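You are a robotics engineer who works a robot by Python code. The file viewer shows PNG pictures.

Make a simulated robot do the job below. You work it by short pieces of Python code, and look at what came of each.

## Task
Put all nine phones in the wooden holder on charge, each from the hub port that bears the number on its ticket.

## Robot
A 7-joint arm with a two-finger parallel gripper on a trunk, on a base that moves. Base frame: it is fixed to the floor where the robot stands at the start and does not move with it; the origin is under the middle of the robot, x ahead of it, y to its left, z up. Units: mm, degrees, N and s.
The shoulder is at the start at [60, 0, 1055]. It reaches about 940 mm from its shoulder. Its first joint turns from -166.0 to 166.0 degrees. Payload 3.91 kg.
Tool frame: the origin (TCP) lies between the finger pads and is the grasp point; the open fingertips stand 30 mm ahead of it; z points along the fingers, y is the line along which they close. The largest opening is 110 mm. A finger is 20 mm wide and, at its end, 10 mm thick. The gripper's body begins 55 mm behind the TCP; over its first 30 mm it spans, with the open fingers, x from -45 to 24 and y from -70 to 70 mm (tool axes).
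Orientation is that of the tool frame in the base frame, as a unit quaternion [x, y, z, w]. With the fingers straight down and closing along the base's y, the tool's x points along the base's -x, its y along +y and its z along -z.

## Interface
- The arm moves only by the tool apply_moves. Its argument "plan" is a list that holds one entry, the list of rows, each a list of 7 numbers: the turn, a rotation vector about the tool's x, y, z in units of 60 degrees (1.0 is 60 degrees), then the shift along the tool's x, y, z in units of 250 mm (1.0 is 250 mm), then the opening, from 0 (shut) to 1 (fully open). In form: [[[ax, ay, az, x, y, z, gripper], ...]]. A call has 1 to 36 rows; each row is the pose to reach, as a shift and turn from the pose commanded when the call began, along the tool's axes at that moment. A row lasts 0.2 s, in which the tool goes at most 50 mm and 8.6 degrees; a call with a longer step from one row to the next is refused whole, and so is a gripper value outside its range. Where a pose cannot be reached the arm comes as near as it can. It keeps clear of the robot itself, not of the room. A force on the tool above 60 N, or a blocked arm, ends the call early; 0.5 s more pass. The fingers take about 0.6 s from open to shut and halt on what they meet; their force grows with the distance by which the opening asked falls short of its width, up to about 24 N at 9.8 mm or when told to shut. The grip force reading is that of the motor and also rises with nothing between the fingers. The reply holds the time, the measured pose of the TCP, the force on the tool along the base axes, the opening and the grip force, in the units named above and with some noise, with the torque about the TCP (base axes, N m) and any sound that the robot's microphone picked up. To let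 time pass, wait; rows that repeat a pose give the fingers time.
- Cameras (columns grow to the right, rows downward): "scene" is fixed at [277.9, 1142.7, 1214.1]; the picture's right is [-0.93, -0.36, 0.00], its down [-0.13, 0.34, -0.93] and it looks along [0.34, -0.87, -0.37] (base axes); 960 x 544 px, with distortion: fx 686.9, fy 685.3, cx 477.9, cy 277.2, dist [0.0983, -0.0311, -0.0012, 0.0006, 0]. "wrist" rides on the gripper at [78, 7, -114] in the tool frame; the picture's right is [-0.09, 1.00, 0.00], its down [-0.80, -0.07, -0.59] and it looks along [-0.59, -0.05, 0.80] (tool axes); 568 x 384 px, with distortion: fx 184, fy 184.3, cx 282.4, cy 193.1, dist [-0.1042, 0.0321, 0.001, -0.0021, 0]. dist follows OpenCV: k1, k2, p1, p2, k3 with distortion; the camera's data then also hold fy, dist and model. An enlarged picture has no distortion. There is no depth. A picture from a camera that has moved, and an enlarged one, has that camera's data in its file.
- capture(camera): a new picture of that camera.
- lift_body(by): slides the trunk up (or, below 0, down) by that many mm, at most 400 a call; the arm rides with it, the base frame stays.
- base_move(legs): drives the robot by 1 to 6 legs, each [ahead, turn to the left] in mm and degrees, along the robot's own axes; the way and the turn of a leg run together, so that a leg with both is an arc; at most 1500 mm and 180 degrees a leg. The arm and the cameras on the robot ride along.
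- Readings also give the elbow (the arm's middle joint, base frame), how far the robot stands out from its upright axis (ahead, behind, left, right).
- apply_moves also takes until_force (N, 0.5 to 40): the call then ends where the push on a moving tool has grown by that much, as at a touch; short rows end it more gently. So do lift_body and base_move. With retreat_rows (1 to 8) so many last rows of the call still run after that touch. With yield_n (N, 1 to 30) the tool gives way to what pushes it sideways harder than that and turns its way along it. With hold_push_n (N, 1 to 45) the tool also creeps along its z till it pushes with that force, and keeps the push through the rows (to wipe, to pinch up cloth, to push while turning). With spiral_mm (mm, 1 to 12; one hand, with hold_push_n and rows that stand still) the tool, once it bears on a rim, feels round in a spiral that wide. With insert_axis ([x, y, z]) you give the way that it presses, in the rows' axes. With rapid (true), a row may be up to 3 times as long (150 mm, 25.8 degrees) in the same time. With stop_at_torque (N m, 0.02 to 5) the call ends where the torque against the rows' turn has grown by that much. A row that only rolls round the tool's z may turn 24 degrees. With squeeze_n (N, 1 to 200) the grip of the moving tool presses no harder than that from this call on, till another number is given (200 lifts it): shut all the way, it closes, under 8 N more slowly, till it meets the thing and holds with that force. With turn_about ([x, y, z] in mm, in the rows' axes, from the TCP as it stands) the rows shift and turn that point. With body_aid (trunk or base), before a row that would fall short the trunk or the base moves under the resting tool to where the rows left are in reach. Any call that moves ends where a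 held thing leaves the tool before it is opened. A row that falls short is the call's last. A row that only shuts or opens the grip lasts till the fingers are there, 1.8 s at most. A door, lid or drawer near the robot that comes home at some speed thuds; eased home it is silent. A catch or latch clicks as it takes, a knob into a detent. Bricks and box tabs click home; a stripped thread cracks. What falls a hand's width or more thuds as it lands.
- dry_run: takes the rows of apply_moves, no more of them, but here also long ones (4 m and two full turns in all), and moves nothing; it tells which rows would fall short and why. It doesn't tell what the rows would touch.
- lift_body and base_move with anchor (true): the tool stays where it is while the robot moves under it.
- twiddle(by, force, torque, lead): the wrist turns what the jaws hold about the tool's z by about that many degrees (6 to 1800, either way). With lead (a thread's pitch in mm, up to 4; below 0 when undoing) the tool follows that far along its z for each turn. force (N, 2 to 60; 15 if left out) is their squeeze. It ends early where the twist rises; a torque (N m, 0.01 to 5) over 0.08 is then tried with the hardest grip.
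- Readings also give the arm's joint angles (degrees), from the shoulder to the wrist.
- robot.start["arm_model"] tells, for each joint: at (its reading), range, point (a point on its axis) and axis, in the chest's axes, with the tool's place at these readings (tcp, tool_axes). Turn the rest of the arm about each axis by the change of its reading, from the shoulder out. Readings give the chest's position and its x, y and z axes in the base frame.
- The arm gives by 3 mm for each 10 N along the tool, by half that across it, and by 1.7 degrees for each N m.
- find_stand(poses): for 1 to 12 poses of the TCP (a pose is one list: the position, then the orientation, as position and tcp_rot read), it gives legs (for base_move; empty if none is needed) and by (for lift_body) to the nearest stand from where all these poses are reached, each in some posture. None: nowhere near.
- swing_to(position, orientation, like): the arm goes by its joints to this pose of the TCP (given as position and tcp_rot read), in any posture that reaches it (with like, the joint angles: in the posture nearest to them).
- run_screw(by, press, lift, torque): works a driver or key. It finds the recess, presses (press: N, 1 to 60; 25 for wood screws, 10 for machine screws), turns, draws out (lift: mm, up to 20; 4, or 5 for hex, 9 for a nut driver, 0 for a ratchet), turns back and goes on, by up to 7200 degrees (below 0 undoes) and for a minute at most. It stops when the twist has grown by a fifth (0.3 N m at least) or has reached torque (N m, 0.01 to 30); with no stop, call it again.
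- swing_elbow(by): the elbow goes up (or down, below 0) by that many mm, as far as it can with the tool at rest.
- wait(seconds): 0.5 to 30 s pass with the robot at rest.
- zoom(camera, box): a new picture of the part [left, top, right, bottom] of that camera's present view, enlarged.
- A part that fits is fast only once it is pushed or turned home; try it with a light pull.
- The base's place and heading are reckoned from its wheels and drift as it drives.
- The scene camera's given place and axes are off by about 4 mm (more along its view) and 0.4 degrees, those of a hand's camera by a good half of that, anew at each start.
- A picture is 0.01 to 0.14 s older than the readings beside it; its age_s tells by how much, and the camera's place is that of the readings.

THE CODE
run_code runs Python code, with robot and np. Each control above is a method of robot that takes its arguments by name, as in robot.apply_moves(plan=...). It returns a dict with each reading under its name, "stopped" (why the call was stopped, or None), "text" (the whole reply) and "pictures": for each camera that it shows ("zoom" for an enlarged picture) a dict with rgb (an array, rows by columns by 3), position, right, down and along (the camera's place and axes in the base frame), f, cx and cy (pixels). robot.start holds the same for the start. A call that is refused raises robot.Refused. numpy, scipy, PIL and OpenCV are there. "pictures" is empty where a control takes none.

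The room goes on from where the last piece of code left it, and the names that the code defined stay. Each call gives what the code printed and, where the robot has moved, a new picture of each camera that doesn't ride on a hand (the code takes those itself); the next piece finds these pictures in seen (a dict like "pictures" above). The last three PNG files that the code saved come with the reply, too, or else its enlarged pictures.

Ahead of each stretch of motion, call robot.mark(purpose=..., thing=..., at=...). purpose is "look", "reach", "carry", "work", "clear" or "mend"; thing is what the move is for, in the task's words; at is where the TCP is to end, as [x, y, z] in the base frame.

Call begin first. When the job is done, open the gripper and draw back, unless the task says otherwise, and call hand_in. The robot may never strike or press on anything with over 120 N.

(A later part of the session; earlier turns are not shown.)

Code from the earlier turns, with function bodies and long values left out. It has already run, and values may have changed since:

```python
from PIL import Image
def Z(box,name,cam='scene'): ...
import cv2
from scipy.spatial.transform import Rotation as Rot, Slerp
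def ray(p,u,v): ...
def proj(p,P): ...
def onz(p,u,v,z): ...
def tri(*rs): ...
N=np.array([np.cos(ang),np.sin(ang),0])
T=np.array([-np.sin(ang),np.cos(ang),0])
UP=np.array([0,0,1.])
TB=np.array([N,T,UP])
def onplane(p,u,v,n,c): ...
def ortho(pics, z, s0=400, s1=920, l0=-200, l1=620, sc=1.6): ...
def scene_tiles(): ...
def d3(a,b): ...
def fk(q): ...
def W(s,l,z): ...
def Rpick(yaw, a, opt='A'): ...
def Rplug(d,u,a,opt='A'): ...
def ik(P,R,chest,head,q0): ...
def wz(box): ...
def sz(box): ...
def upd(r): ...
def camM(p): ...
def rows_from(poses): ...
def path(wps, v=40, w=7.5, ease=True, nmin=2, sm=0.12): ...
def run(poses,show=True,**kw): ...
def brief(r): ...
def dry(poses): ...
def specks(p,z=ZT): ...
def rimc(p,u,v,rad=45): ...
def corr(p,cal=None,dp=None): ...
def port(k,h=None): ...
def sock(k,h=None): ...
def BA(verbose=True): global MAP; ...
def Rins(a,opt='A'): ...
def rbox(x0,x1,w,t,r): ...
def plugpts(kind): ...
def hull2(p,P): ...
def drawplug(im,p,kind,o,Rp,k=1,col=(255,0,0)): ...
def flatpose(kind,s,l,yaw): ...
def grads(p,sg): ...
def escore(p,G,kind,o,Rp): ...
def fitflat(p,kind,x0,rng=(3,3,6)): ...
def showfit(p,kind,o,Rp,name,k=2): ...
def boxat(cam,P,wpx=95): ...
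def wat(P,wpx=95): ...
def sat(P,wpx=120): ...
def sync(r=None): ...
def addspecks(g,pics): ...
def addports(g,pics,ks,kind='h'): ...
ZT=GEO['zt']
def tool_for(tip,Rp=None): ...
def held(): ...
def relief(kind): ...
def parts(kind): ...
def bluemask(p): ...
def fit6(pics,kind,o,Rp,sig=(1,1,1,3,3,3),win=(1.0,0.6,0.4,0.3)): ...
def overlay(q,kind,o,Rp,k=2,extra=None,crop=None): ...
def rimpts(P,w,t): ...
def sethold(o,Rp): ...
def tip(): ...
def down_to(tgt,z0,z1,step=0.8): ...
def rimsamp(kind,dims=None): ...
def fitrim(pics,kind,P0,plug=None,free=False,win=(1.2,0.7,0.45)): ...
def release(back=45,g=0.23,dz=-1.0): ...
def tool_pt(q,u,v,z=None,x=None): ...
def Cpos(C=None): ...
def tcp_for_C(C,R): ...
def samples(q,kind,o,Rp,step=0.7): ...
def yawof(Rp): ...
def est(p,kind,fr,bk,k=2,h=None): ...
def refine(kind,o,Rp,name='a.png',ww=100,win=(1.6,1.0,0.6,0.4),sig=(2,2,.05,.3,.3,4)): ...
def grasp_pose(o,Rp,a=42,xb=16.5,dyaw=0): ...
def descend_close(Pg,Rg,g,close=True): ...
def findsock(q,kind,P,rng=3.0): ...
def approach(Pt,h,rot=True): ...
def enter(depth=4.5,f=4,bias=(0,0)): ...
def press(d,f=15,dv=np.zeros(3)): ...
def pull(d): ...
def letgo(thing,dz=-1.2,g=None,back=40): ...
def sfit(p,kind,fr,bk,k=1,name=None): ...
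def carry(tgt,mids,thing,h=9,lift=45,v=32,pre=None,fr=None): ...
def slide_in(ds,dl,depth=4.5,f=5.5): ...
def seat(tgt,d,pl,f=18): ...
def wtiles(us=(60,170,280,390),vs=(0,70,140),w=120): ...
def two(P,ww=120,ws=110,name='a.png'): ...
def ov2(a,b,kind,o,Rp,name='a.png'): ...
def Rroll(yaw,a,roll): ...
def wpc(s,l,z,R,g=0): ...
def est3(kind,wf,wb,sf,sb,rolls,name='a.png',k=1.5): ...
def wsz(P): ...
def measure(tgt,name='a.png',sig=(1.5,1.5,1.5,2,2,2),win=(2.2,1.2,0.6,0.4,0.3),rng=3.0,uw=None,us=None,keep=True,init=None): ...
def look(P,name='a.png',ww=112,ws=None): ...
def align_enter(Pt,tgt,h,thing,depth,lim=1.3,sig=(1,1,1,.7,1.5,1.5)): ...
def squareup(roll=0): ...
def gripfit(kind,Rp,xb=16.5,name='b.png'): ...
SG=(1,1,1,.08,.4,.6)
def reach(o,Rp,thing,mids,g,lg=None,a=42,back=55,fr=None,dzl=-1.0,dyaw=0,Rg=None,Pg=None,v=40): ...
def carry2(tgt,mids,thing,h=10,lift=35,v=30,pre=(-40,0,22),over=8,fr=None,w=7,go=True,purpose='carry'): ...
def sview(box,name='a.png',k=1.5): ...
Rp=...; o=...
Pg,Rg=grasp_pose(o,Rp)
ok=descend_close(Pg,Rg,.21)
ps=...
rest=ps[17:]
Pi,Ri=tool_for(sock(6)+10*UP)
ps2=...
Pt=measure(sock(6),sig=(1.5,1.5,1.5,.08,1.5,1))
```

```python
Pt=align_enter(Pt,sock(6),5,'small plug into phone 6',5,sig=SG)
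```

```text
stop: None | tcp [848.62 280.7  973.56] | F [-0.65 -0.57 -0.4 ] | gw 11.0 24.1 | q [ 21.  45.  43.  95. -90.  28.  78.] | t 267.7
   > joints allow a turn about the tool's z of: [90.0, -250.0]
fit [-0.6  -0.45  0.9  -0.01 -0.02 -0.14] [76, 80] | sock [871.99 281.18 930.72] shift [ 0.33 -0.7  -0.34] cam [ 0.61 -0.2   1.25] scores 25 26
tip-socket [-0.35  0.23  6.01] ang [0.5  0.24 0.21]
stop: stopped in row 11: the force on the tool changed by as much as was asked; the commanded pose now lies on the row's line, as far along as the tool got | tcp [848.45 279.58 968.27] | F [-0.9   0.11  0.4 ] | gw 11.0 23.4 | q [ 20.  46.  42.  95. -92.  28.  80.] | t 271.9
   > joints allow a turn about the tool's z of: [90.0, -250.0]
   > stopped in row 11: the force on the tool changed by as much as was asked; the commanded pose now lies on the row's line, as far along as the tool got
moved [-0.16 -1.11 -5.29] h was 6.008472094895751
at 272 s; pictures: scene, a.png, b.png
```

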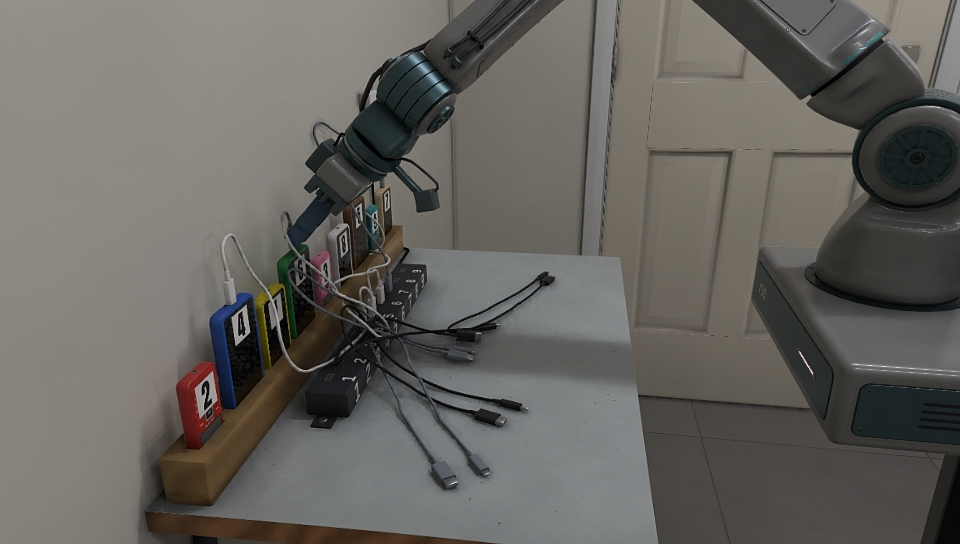

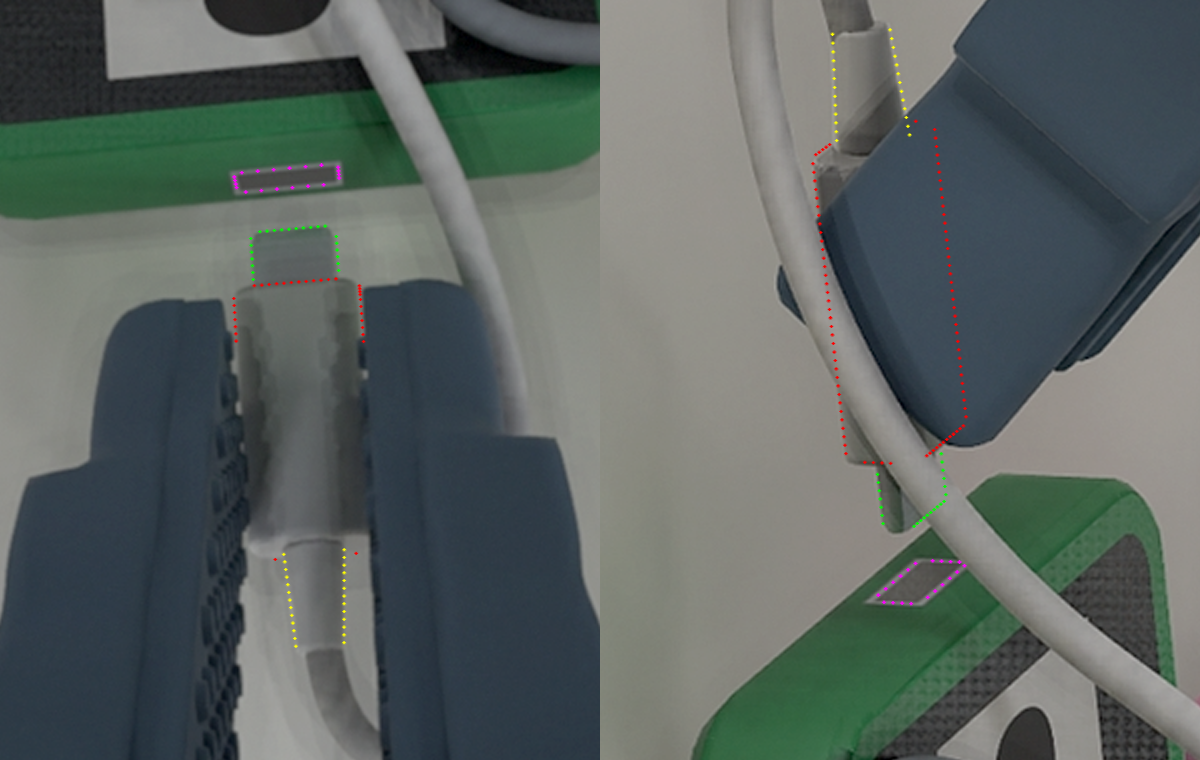

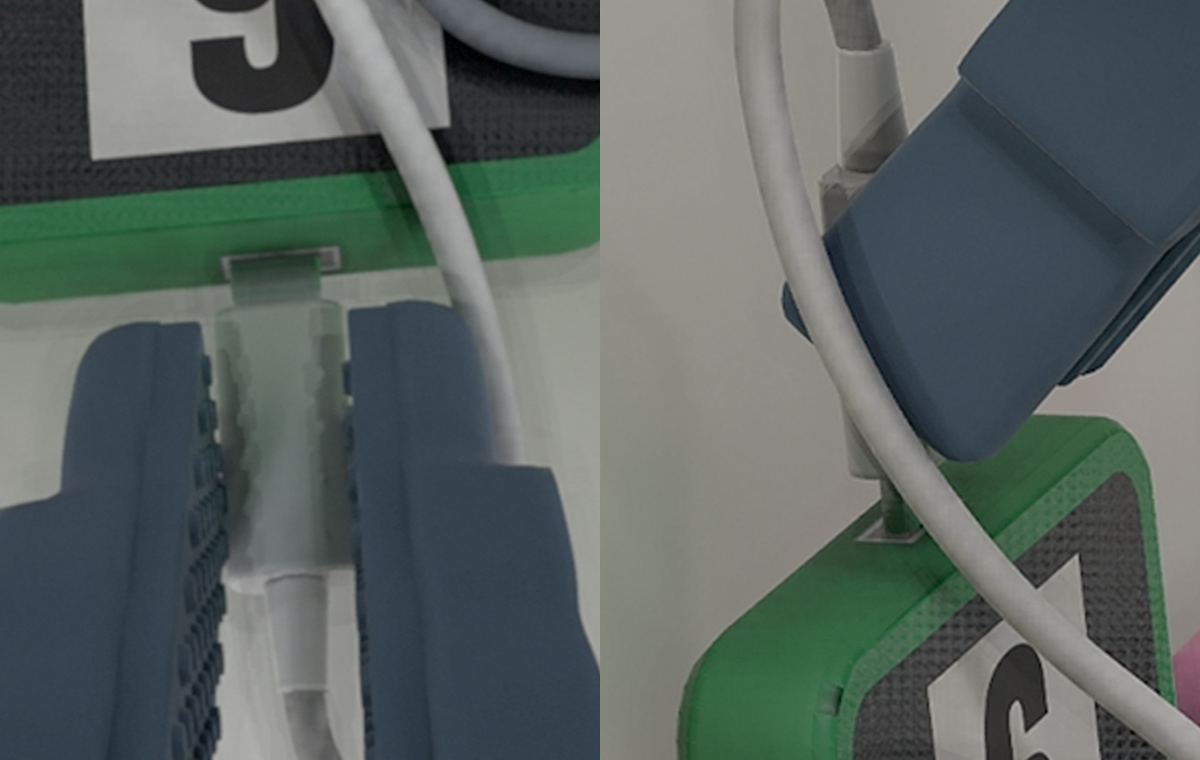

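```python
def closeup(tg,name='a.png',ww=60,ws=40):
    a=wat(tg+2*UP,ww); b=sat(tg+2*UP,ws); out=[]
    for q in (a,b):
        im=np.clip(255*(q['rgb']/255.)**0.6,0,255).astype(np.uint8); c=corr(q); u=proj(c,tg+2*UP)
        print('px/mm dN',np.round(2.5*(proj(c,tg+N)-proj(c,tg)),1),'dT',np.round(2.5*(proj(c,tg+T)-proj(c,tg)),1),'dU',np.round(2.5*(proj(c,tg+UP)-proj(c,tg)),1))
        x0=int(np.clip(u[0]-130,0,im.shape[1]-260)); y0=int(np.clip(u[1]-130,0,im.shape[0]-260))
        out.append(cv2.resize(im[y0:y0+260,x0:x0+260],None,fx=2.5,fy=2.5,interpolation=cv2.INTER_CUBIC))
    Image.fromarray(np.hstack(out)).save(name)
closeup(sock(6))
```

```text
px/mm dN [ 1.6 10.4] dT [25.4 -2.4] dU [ 1.8 23.8]
px/mm dN [-30.6  -1.3] dT [-12.3  10.7] dU [ -3.4 -30.2]
at 272 s; pictures: a.png
```

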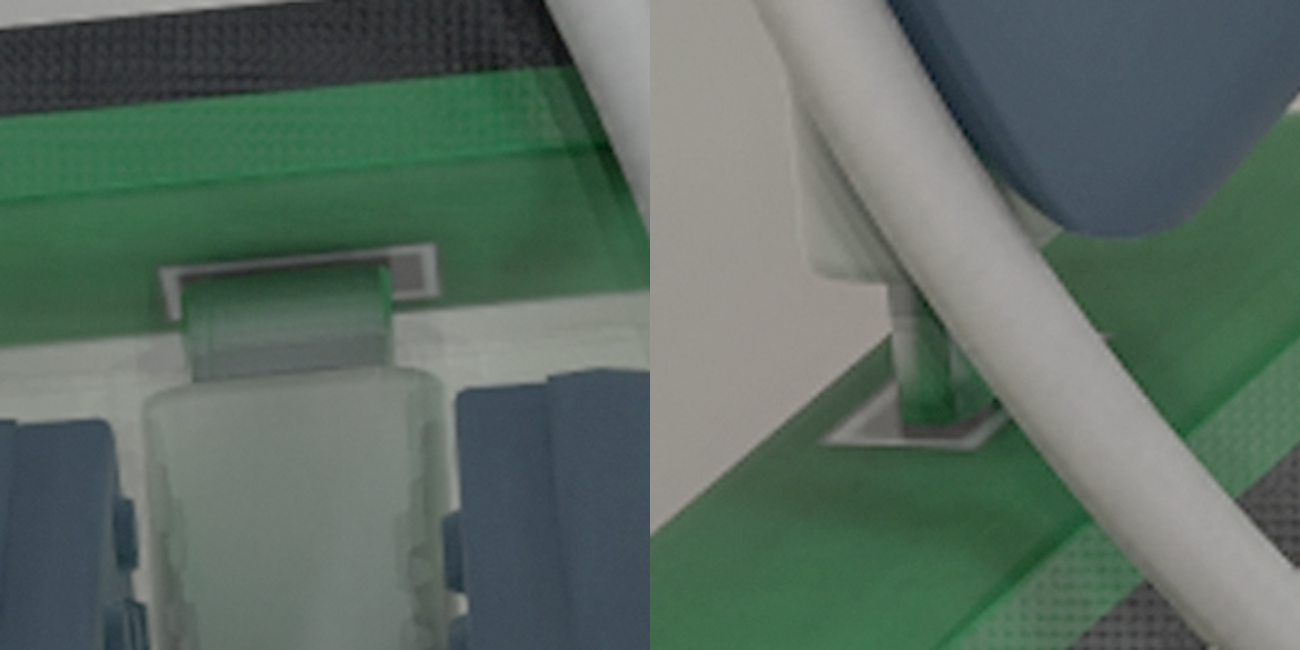

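```python
r=slide_in(0.3,0.55,depth=5,f=6)
look(sock(6)+12*UP,'b.png')
```

```text
stop: stopped in row 9: the force on the tool changed by as much as was asked; the commanded pose now lies on the row's line, as far along as the tool got | tcp [849.19 279.41 966.13] | F [-0.82 -0.43 -0.6 ] | gw 11.0 23.8 | q [ 20.  46.  42.  95. -92.  28.  80.] | t 274.3
   > joints allow a turn about the tool's z of: [90.0, -250.0]
   > stopped in row 9: the force on the tool changed by as much as was asked; the commanded pose now lies on the row's line, as far along as the tool got
moved [ 0.74 -0.17 -2.14]
at 274 s; pictures: scene, b.png
```

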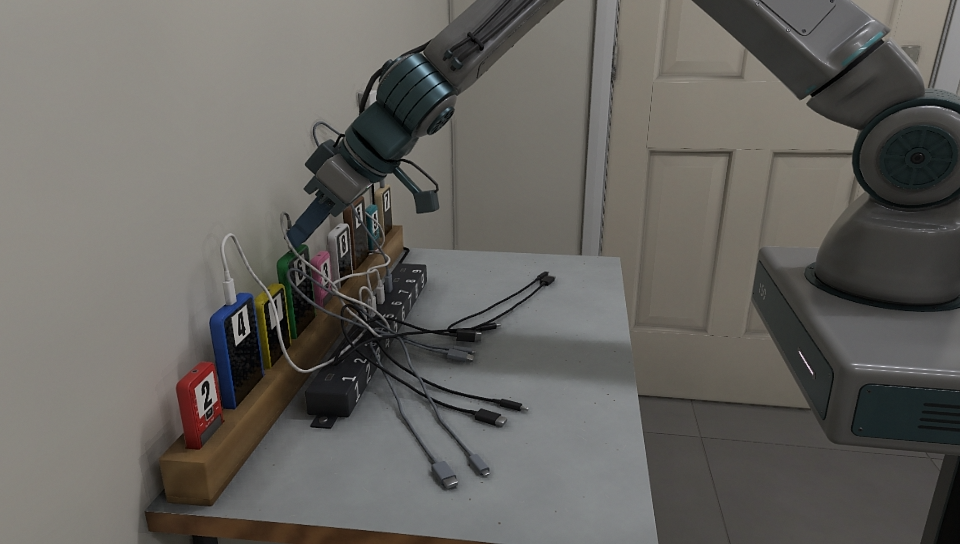

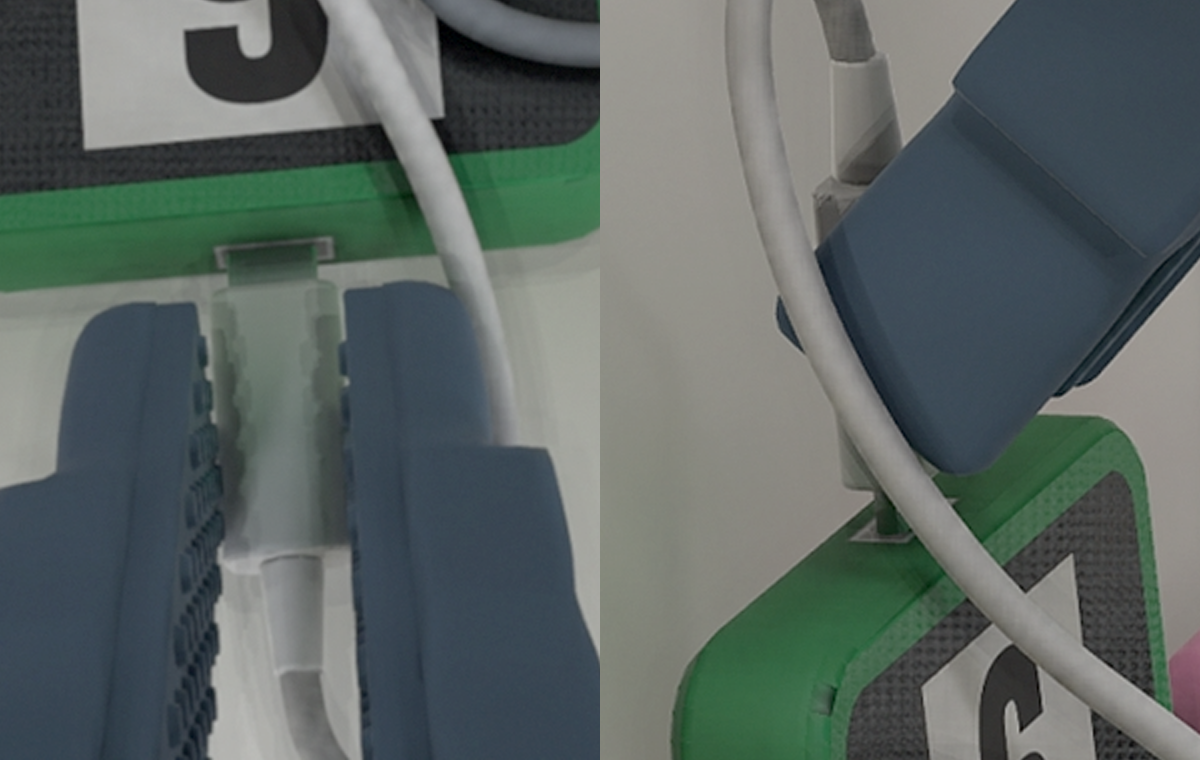

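```python
r=seat(sock(6),10,6.2,16)
```

```text
stop: None | tcp [848.42 280.49 962.19] | F [-0.66 -1.08  8.9 ] | gw 11.0 24.4 | q [ 20.  46.  41.  95. -94.  27.  82.] | t 276.7
   > joints allow a turn about the tool's z of: [90.0, -250.0]
   > heard: snap
moved [-0.77  1.08 -3.94]
stop: None | tcp [848.98 280.39 962.84] | F [-0.5 -0.4 -2.2] | gw 11.0 24.4 | q [ 20.  46.  41.  95. -91.  28.  80.] | t 277.7
   > mean force: [-0.05, -0.21, -1.89]
   > joints allow a turn about the tool's z of: [90.0, -250.0]
moved [ 0.56 -0.1   0.64]
at 278 s; pictures: scene, b.png
```

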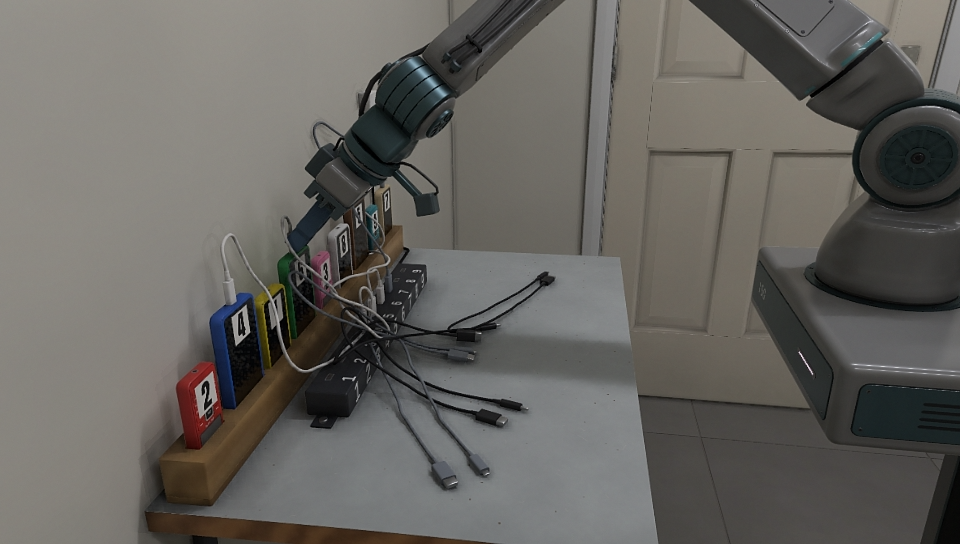

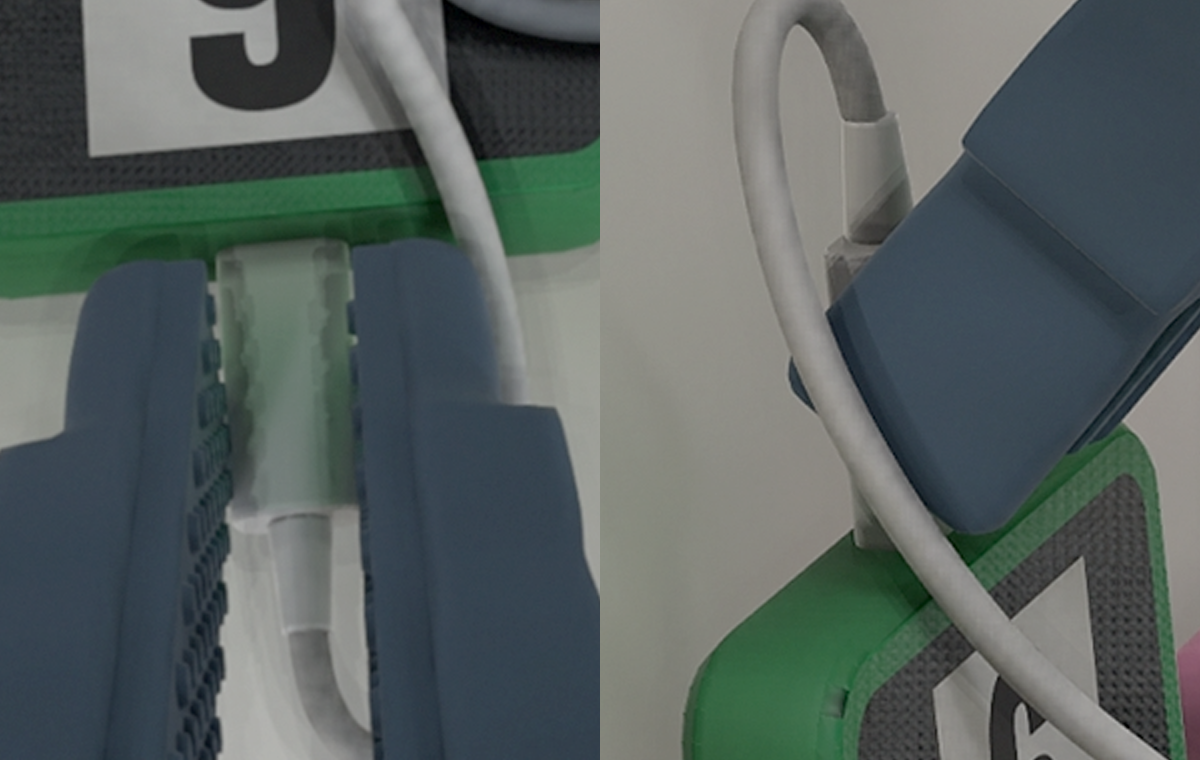

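```python
zA=sview([280,240,440,390],'a.png',k=1.6)
zB=sview([400,290,520,380],'b.png',k=1.5)
pw=robot.capture(camera='wrist')['pictures']['wrist']; pw['cam']='wrist'; Image.fromarray(cv2.resize(pw['rgb'],None,fx=2,fy=2,interpolation=cv2.INTER_CUBIC)).save('c.png')
```

```text
at 278 s; pictures: a.png, b.png, c.png
```

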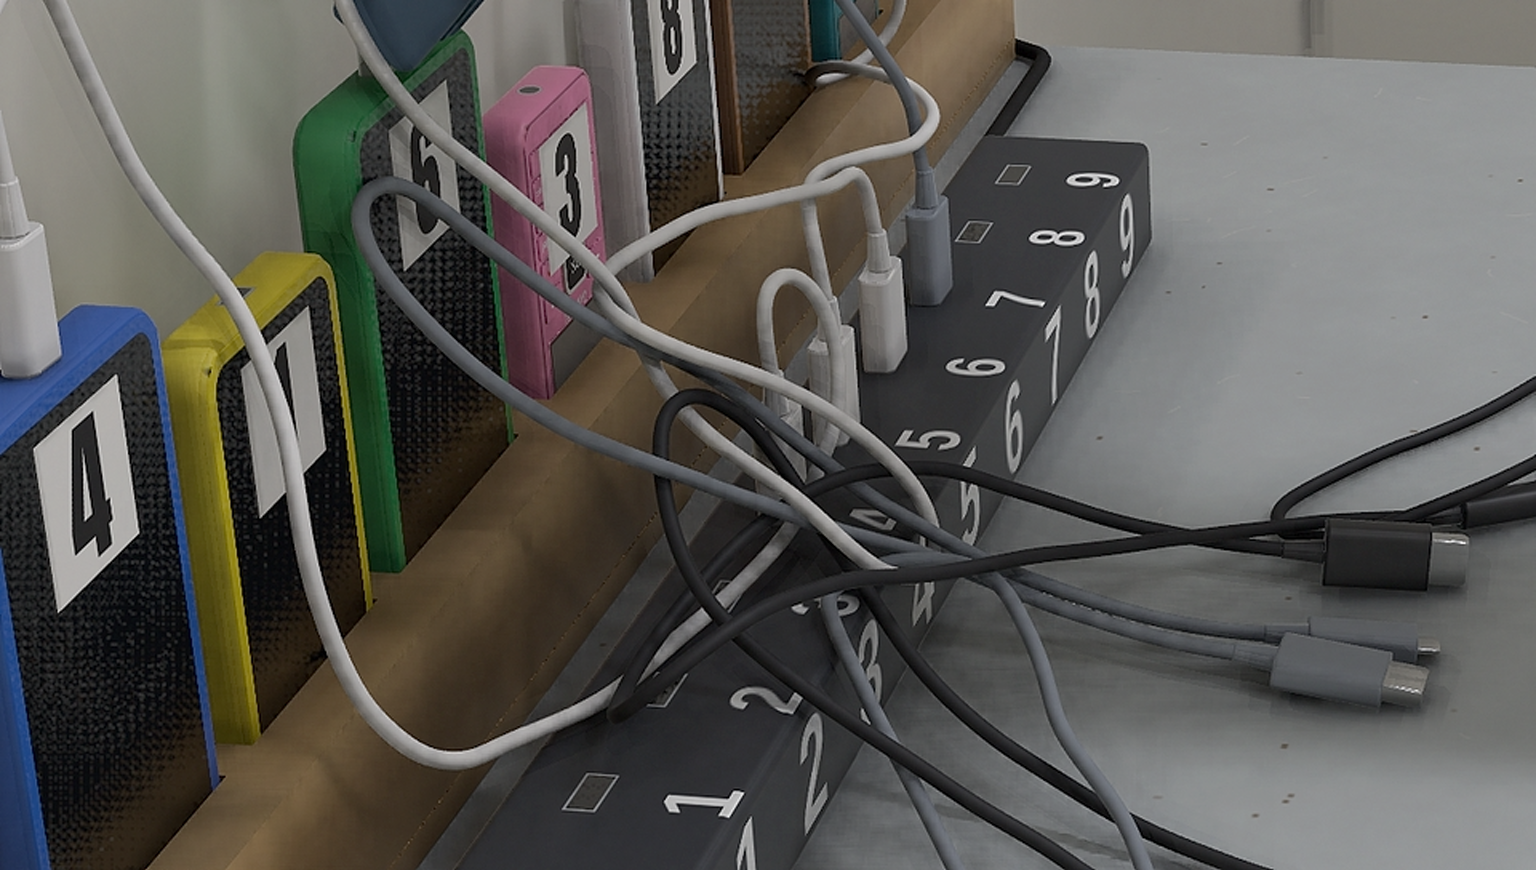

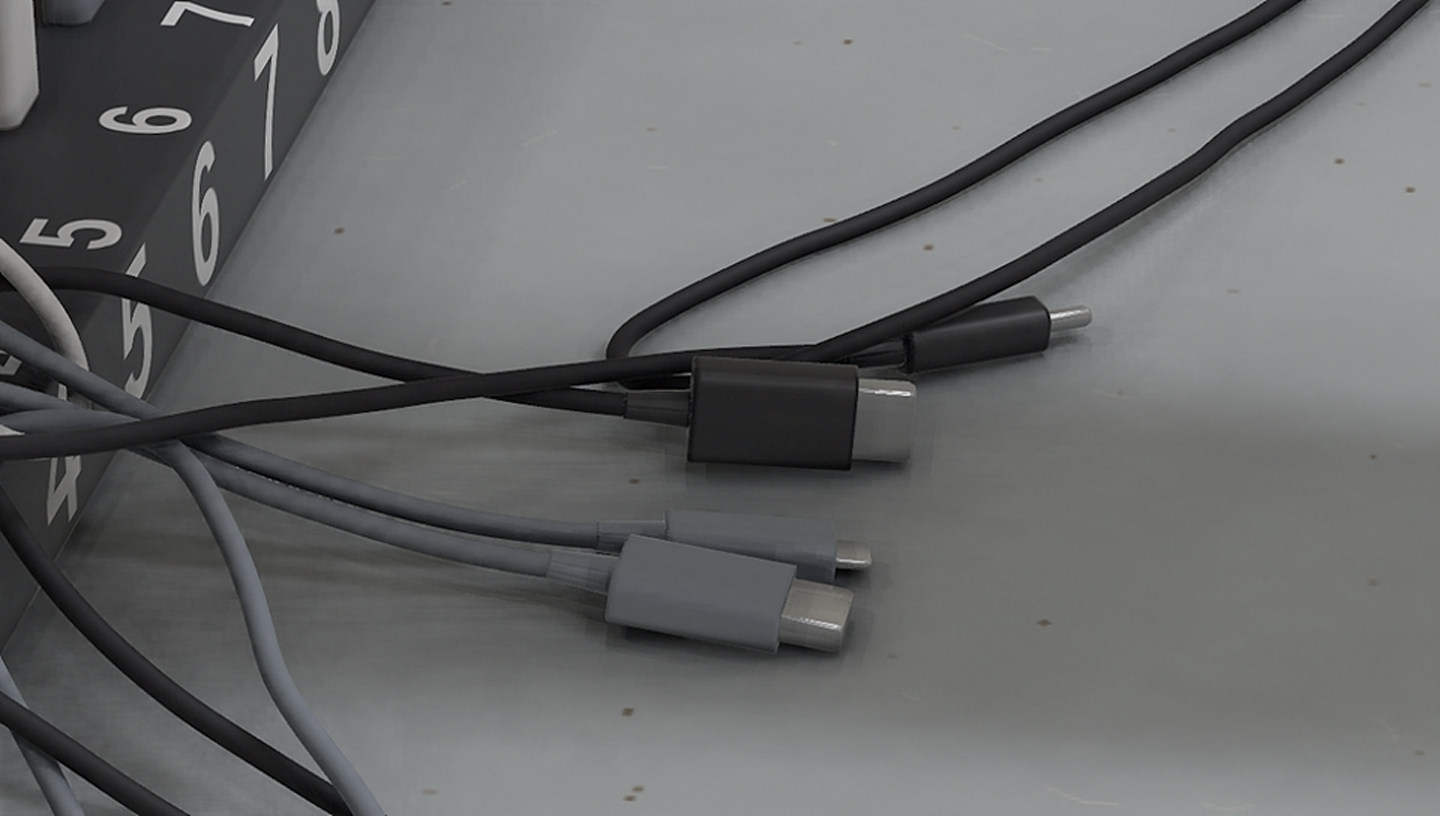

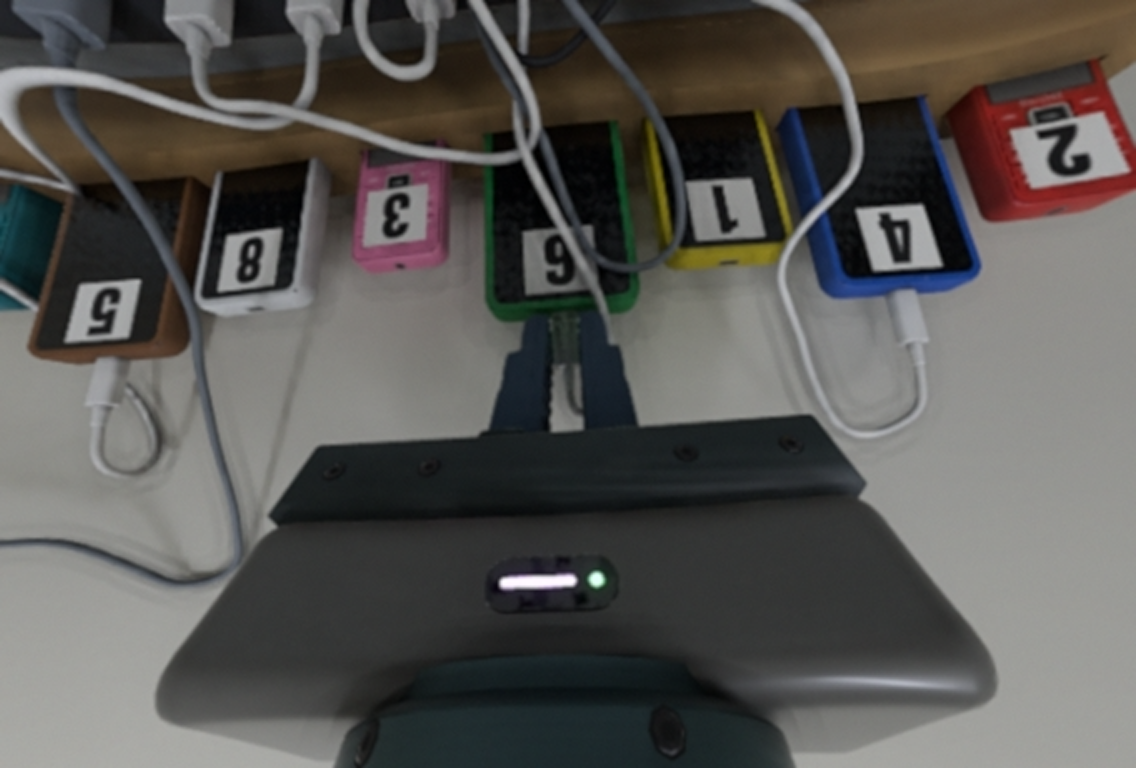

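```python
Rv=Rpick(180,90); print(np.round(TB@Rv,2))
pb,Rb,g=letgo('small plug in phone 6',dz=-1.2,back=45)
robot.mark(purpose='reach',thing='plugs of the woven cables',at=W(670,215,812).tolist())
sl=Slerp([0,1],Rot.from_matrix([Rb,Rv]))
ps=path([(pb,Rb,g),(W(775,262,1005),sl(.35).as_matrix(),g),(W(730,245,975),Rv,.2)],v=35)
d=dry(ps)
if d['text'].startswith('every'): r=run(ps)
pw=robot.capture(camera='wrist')['pictures']['wrist']; pw['cam']='wrist'; Image.fromarray(cv2.resize(pw['rgb'],None,fx=2,fy=2,interpolation=cv2.INTER_CUBIC)).save('c.png')
def wview(P,w,name,k=2):
    z=wat(P,w); Image.fromarray(cv2.resize(np.clip(255*(z['rgb']/255.)**0.8,0,255).astype(np.uint8),None,fx=k,fy=k,interpolation=cv2.INTER_CUBIC)).save(name); return z
wA=wview(W(775,285,835),170,'a.png',2.5)
wB=wview(W(665,205,785),110,'b.png',2.5)
```

```text
[[-1.  0. -0.]
 [ 0.  1.  0.]
 [ 0.  0. -1.]]
every row is in reach
stop: None | tcp [730.31 246.72 974.89] | F [-0.51  0.02  0.  ] | gw 22.1 0.1 | q [ 32.  49.  59.  89. -44.  68.  36.] | t 281.0
   > joints allow a turn about the tool's z of: [210.0, -220.0]
at 281 s; pictures: scene, c.png, a.png, b.png
```

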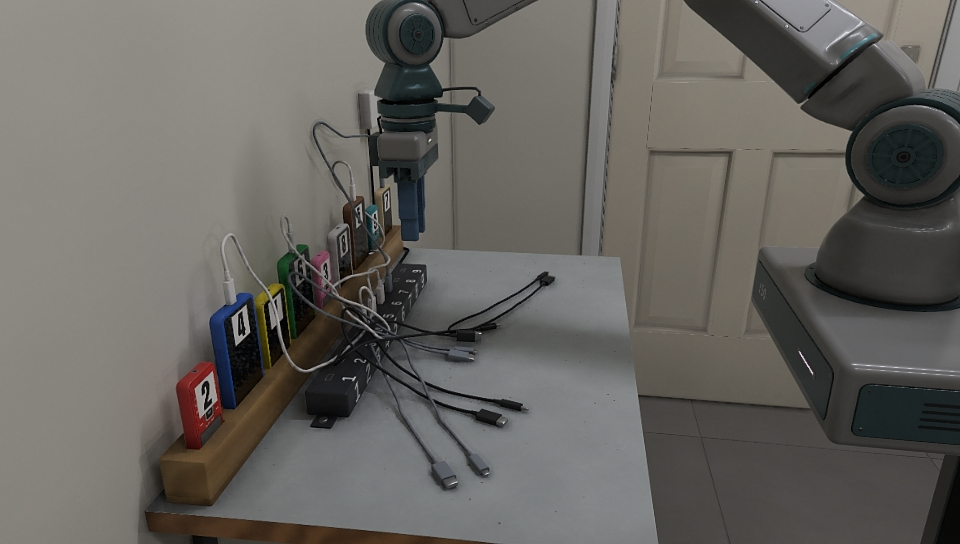

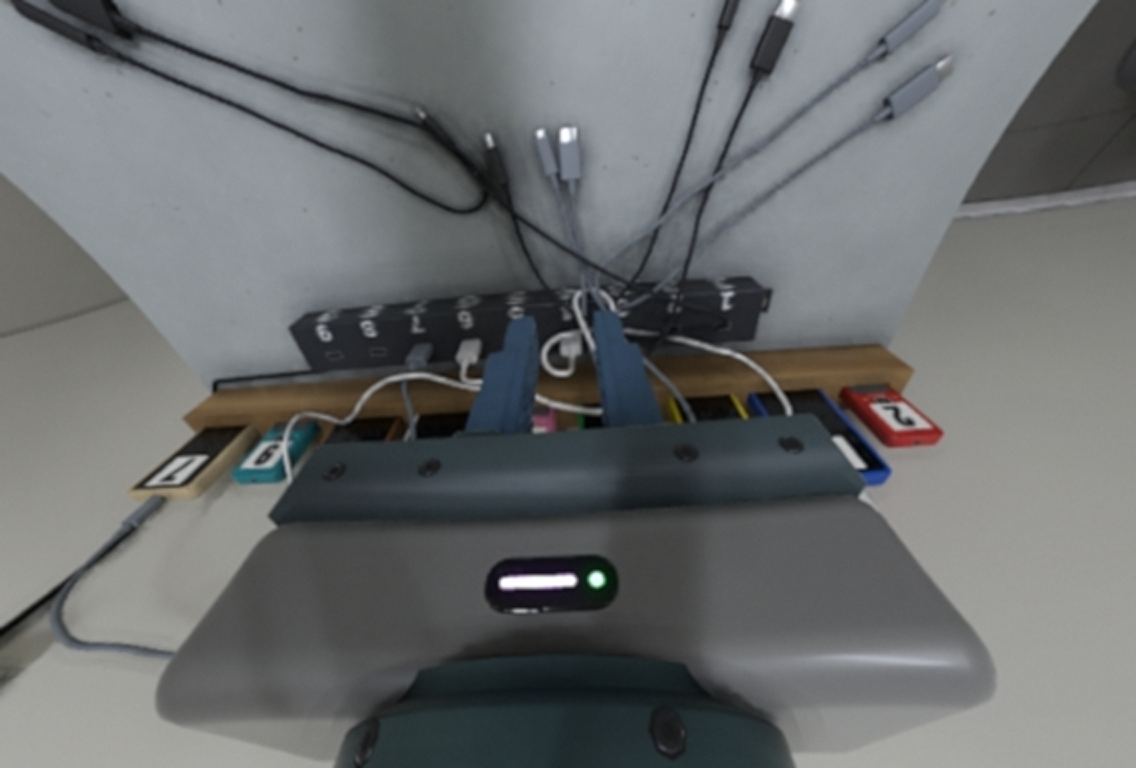

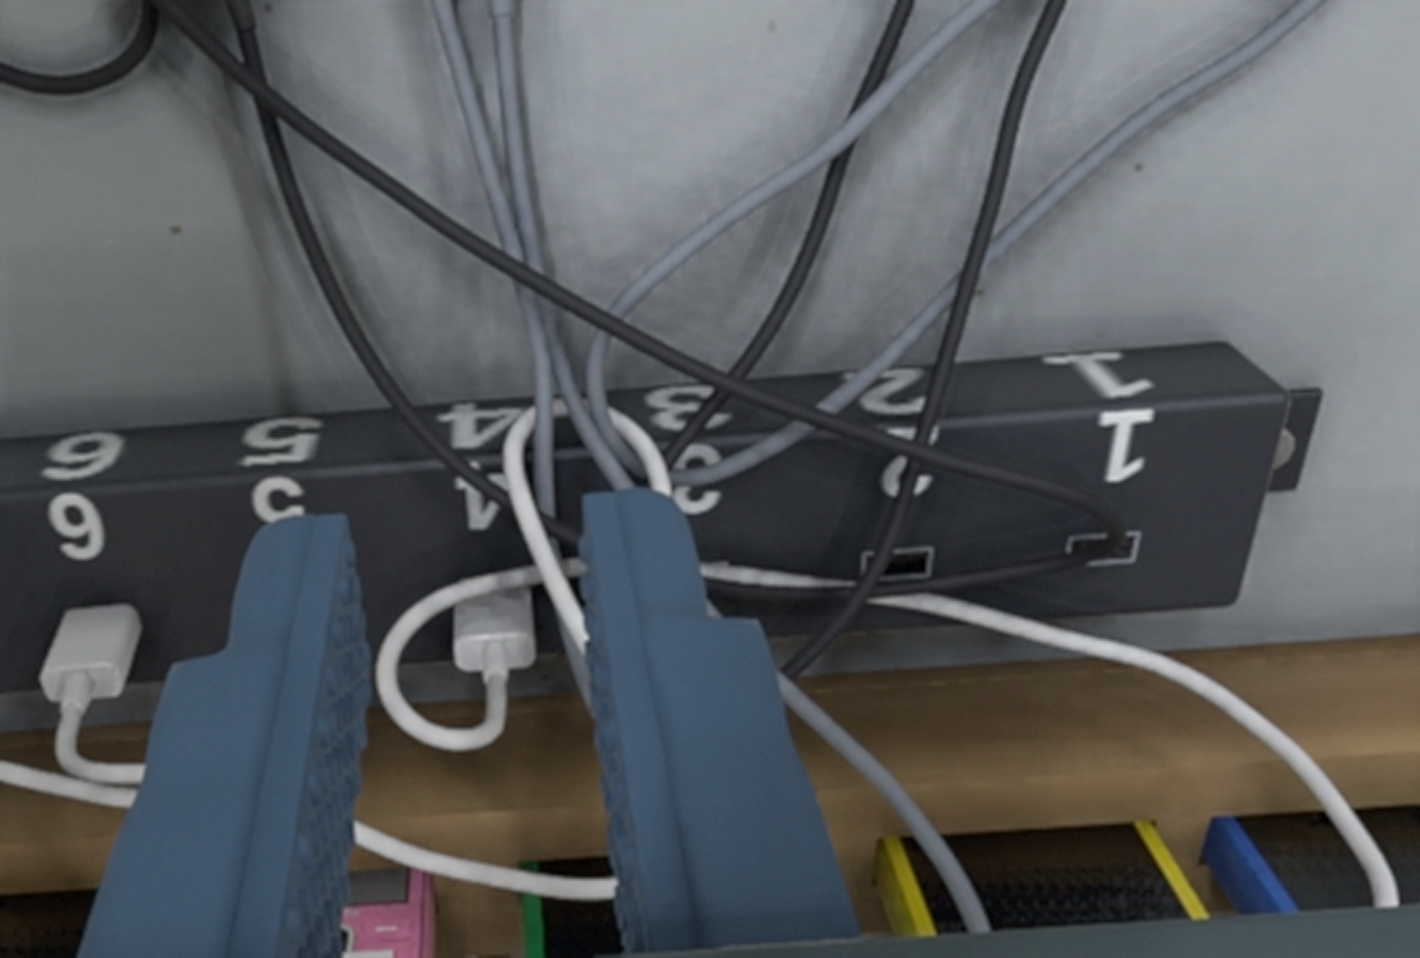

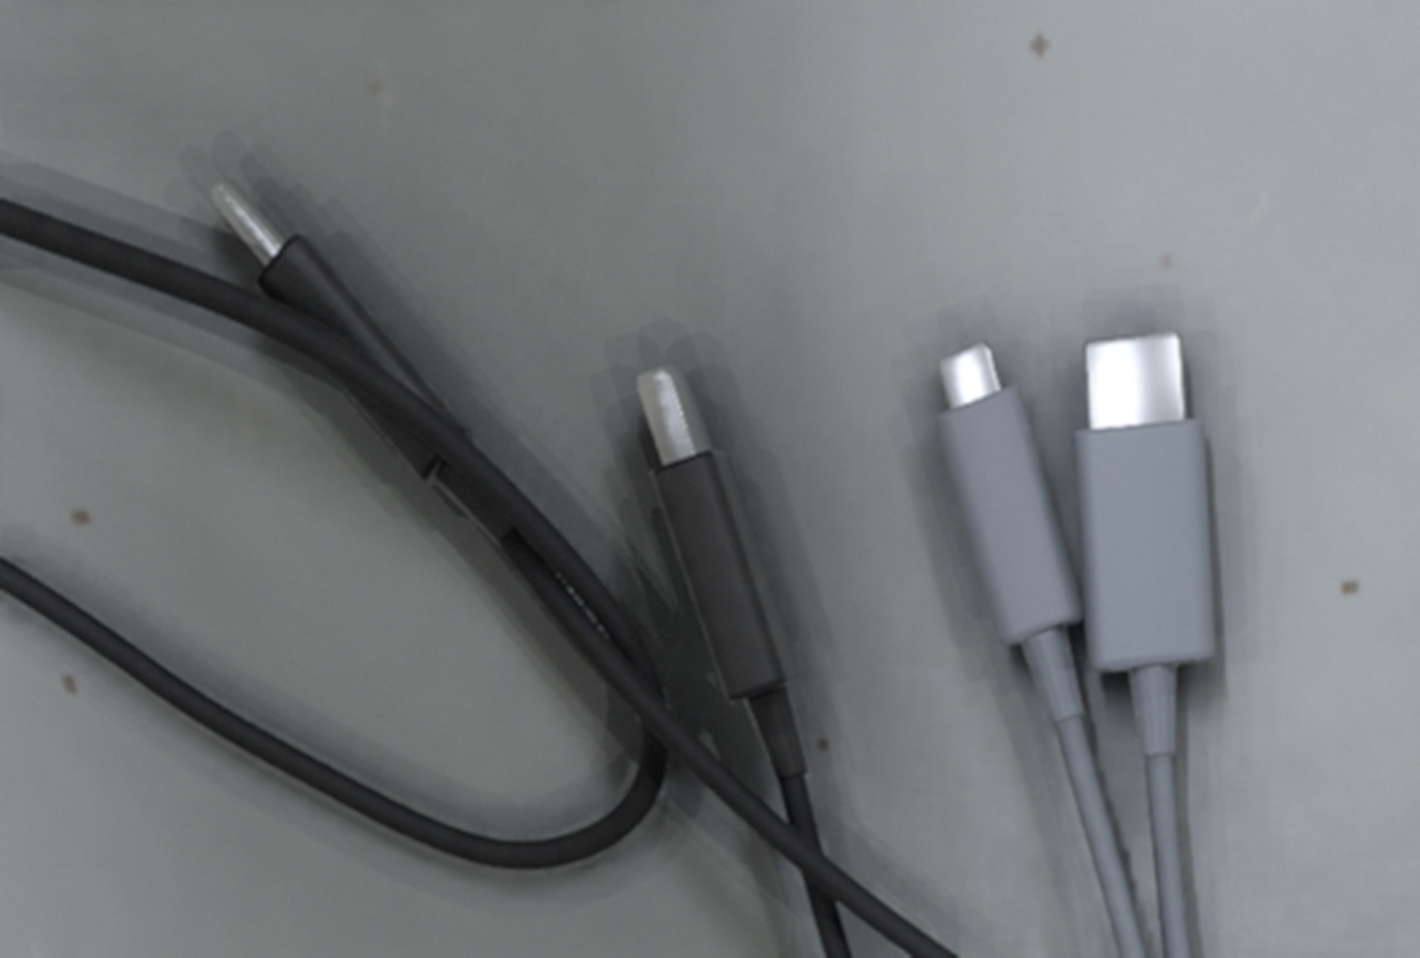

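```python
zb3=sat(W(570,-40,785),70); Image.fromarray(np.clip(255*(zb3['rgb']/255.)**0.7,0,255).astype(np.uint8)).save('a.png')
wb3=wz([0,0,110,74]); Image.fromarray(cv2.resize(np.clip(255*(wb3['rgb']/255.)**0.7,0,255).astype(np.uint8),None,fx=2,fy=2,interpolation=cv2.INTER_CUBIC)).save('b.png')
zl=sview([420,385,560,500],'c.png',k=1.4)
print(pw.keys())
```

```text
dict_keys(['position', 'right', 'down', 'along', 'f', 'cx', 'cy', 'fy', 'dist', 'model', 'age_s', 'rgb', 'cam'])
at 281 s; pictures: a.png, b.png, c.png
```

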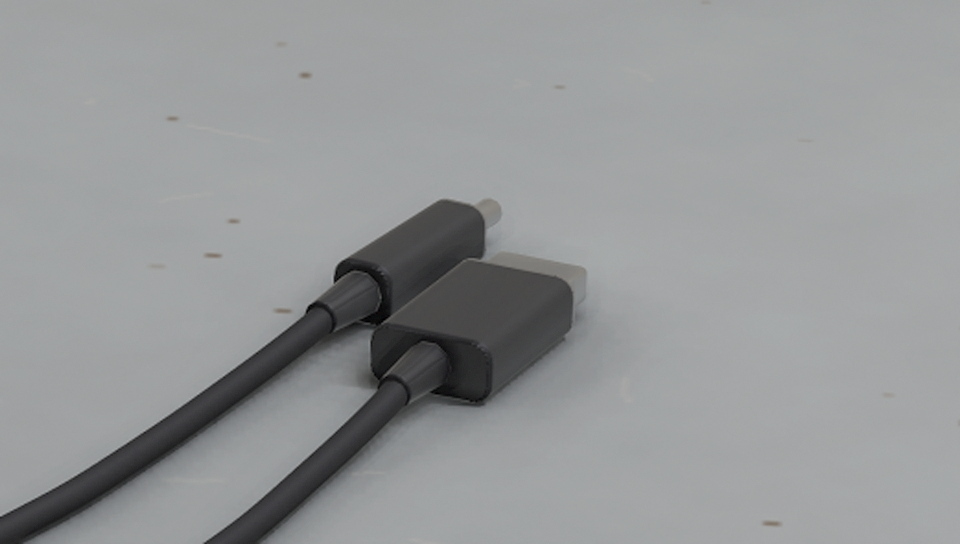

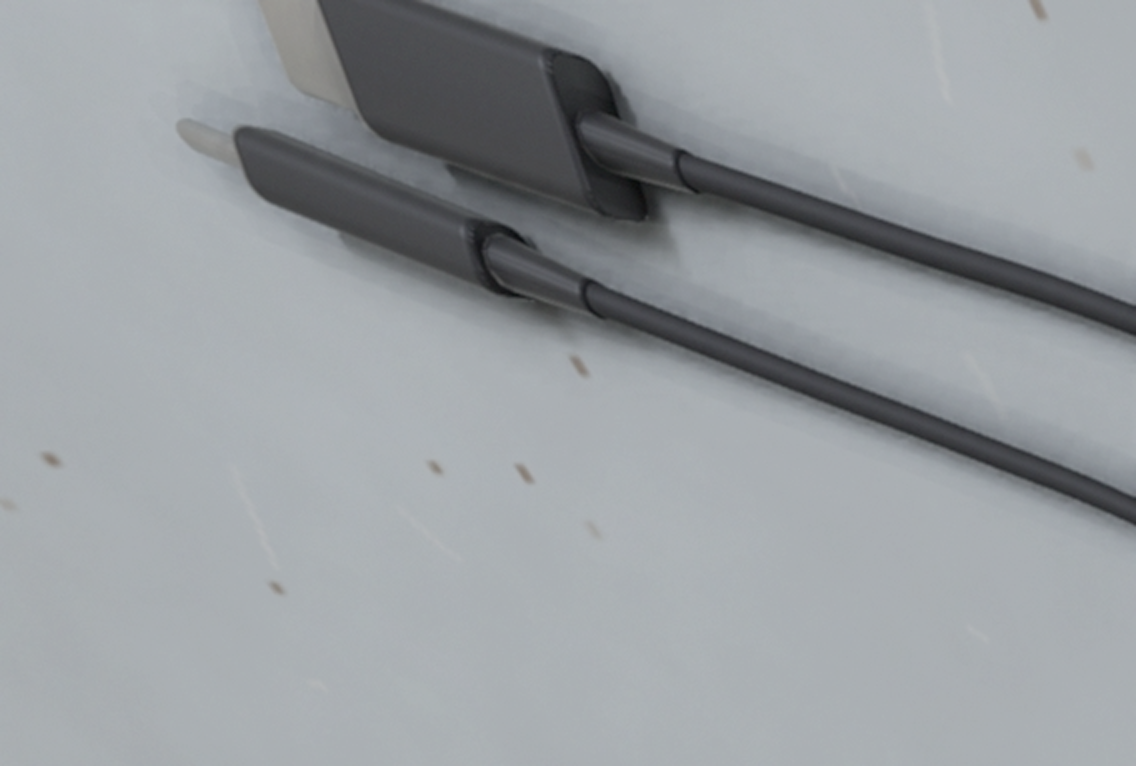

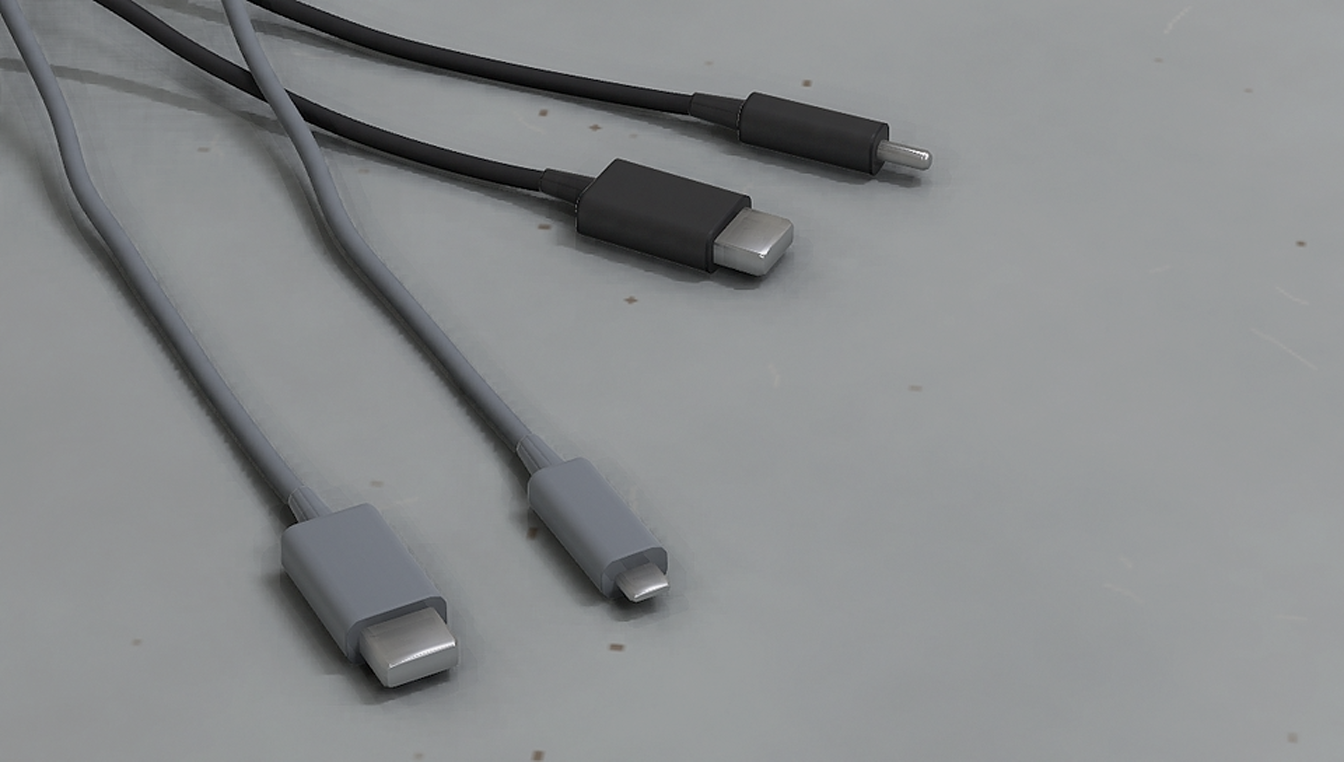

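```python
oB3a,RB3a=sfit(zb3,'A',(515,270),(432,330),name='a.png')
oB3s,RB3s=sfit(zb3,'B',(458,202),(362,260),name='b.png')
k=1.4
oG2a,RG2a=sfit(zl,'A',(393,608),(328,517),k=k); oG2s,RG2s=sfit(zl,'G',(634,556),(558,467),k=k)
oB1a,RB1a=sfit(zl,'A',(732,213),(600,180),k=k); oB1s,RB1s=sfit(zl,'B',(878,130),(746,101),k=k)
tiles=wtiles(us=(0,110,220,330,440),vs=(0,70,140),w=125)
im=ortho(tiles,ZT+4,440,860,-120,560,2.0); Image.fromarray(im).save('c.png')
```

```text
A [565.65 -34.23 784.05] -111.0 [ 0.48  0.26 -0.    0.05  1.    2.61] [161]
B [573.42 -55.08 784.05] -115.4 [-0.51 -0.5  -0.   -0.    1.08  1.62] [87]
A [641.04 502.7  784.04] 124.2 [ 0.18  0.49 -0.01 -0.22 -0.77 -0.15] [145]
G [608.72 484.06 783.25] 125.3 [-0.14  0.09 -0.   -8.57 -0.08 -0.49] [135]
A [604.35 394.86 784.04] 159.8 [-0.14 -0.28 -0.   -5.51  0.02 -3.55] [164]
B [582.12 366.12 784.04] 158.6 [ 0.09  0.13 -0.   -0.11 -2.64 -6.48] [134]
at 281 s; pictures: a.png, b.png, c.png
```

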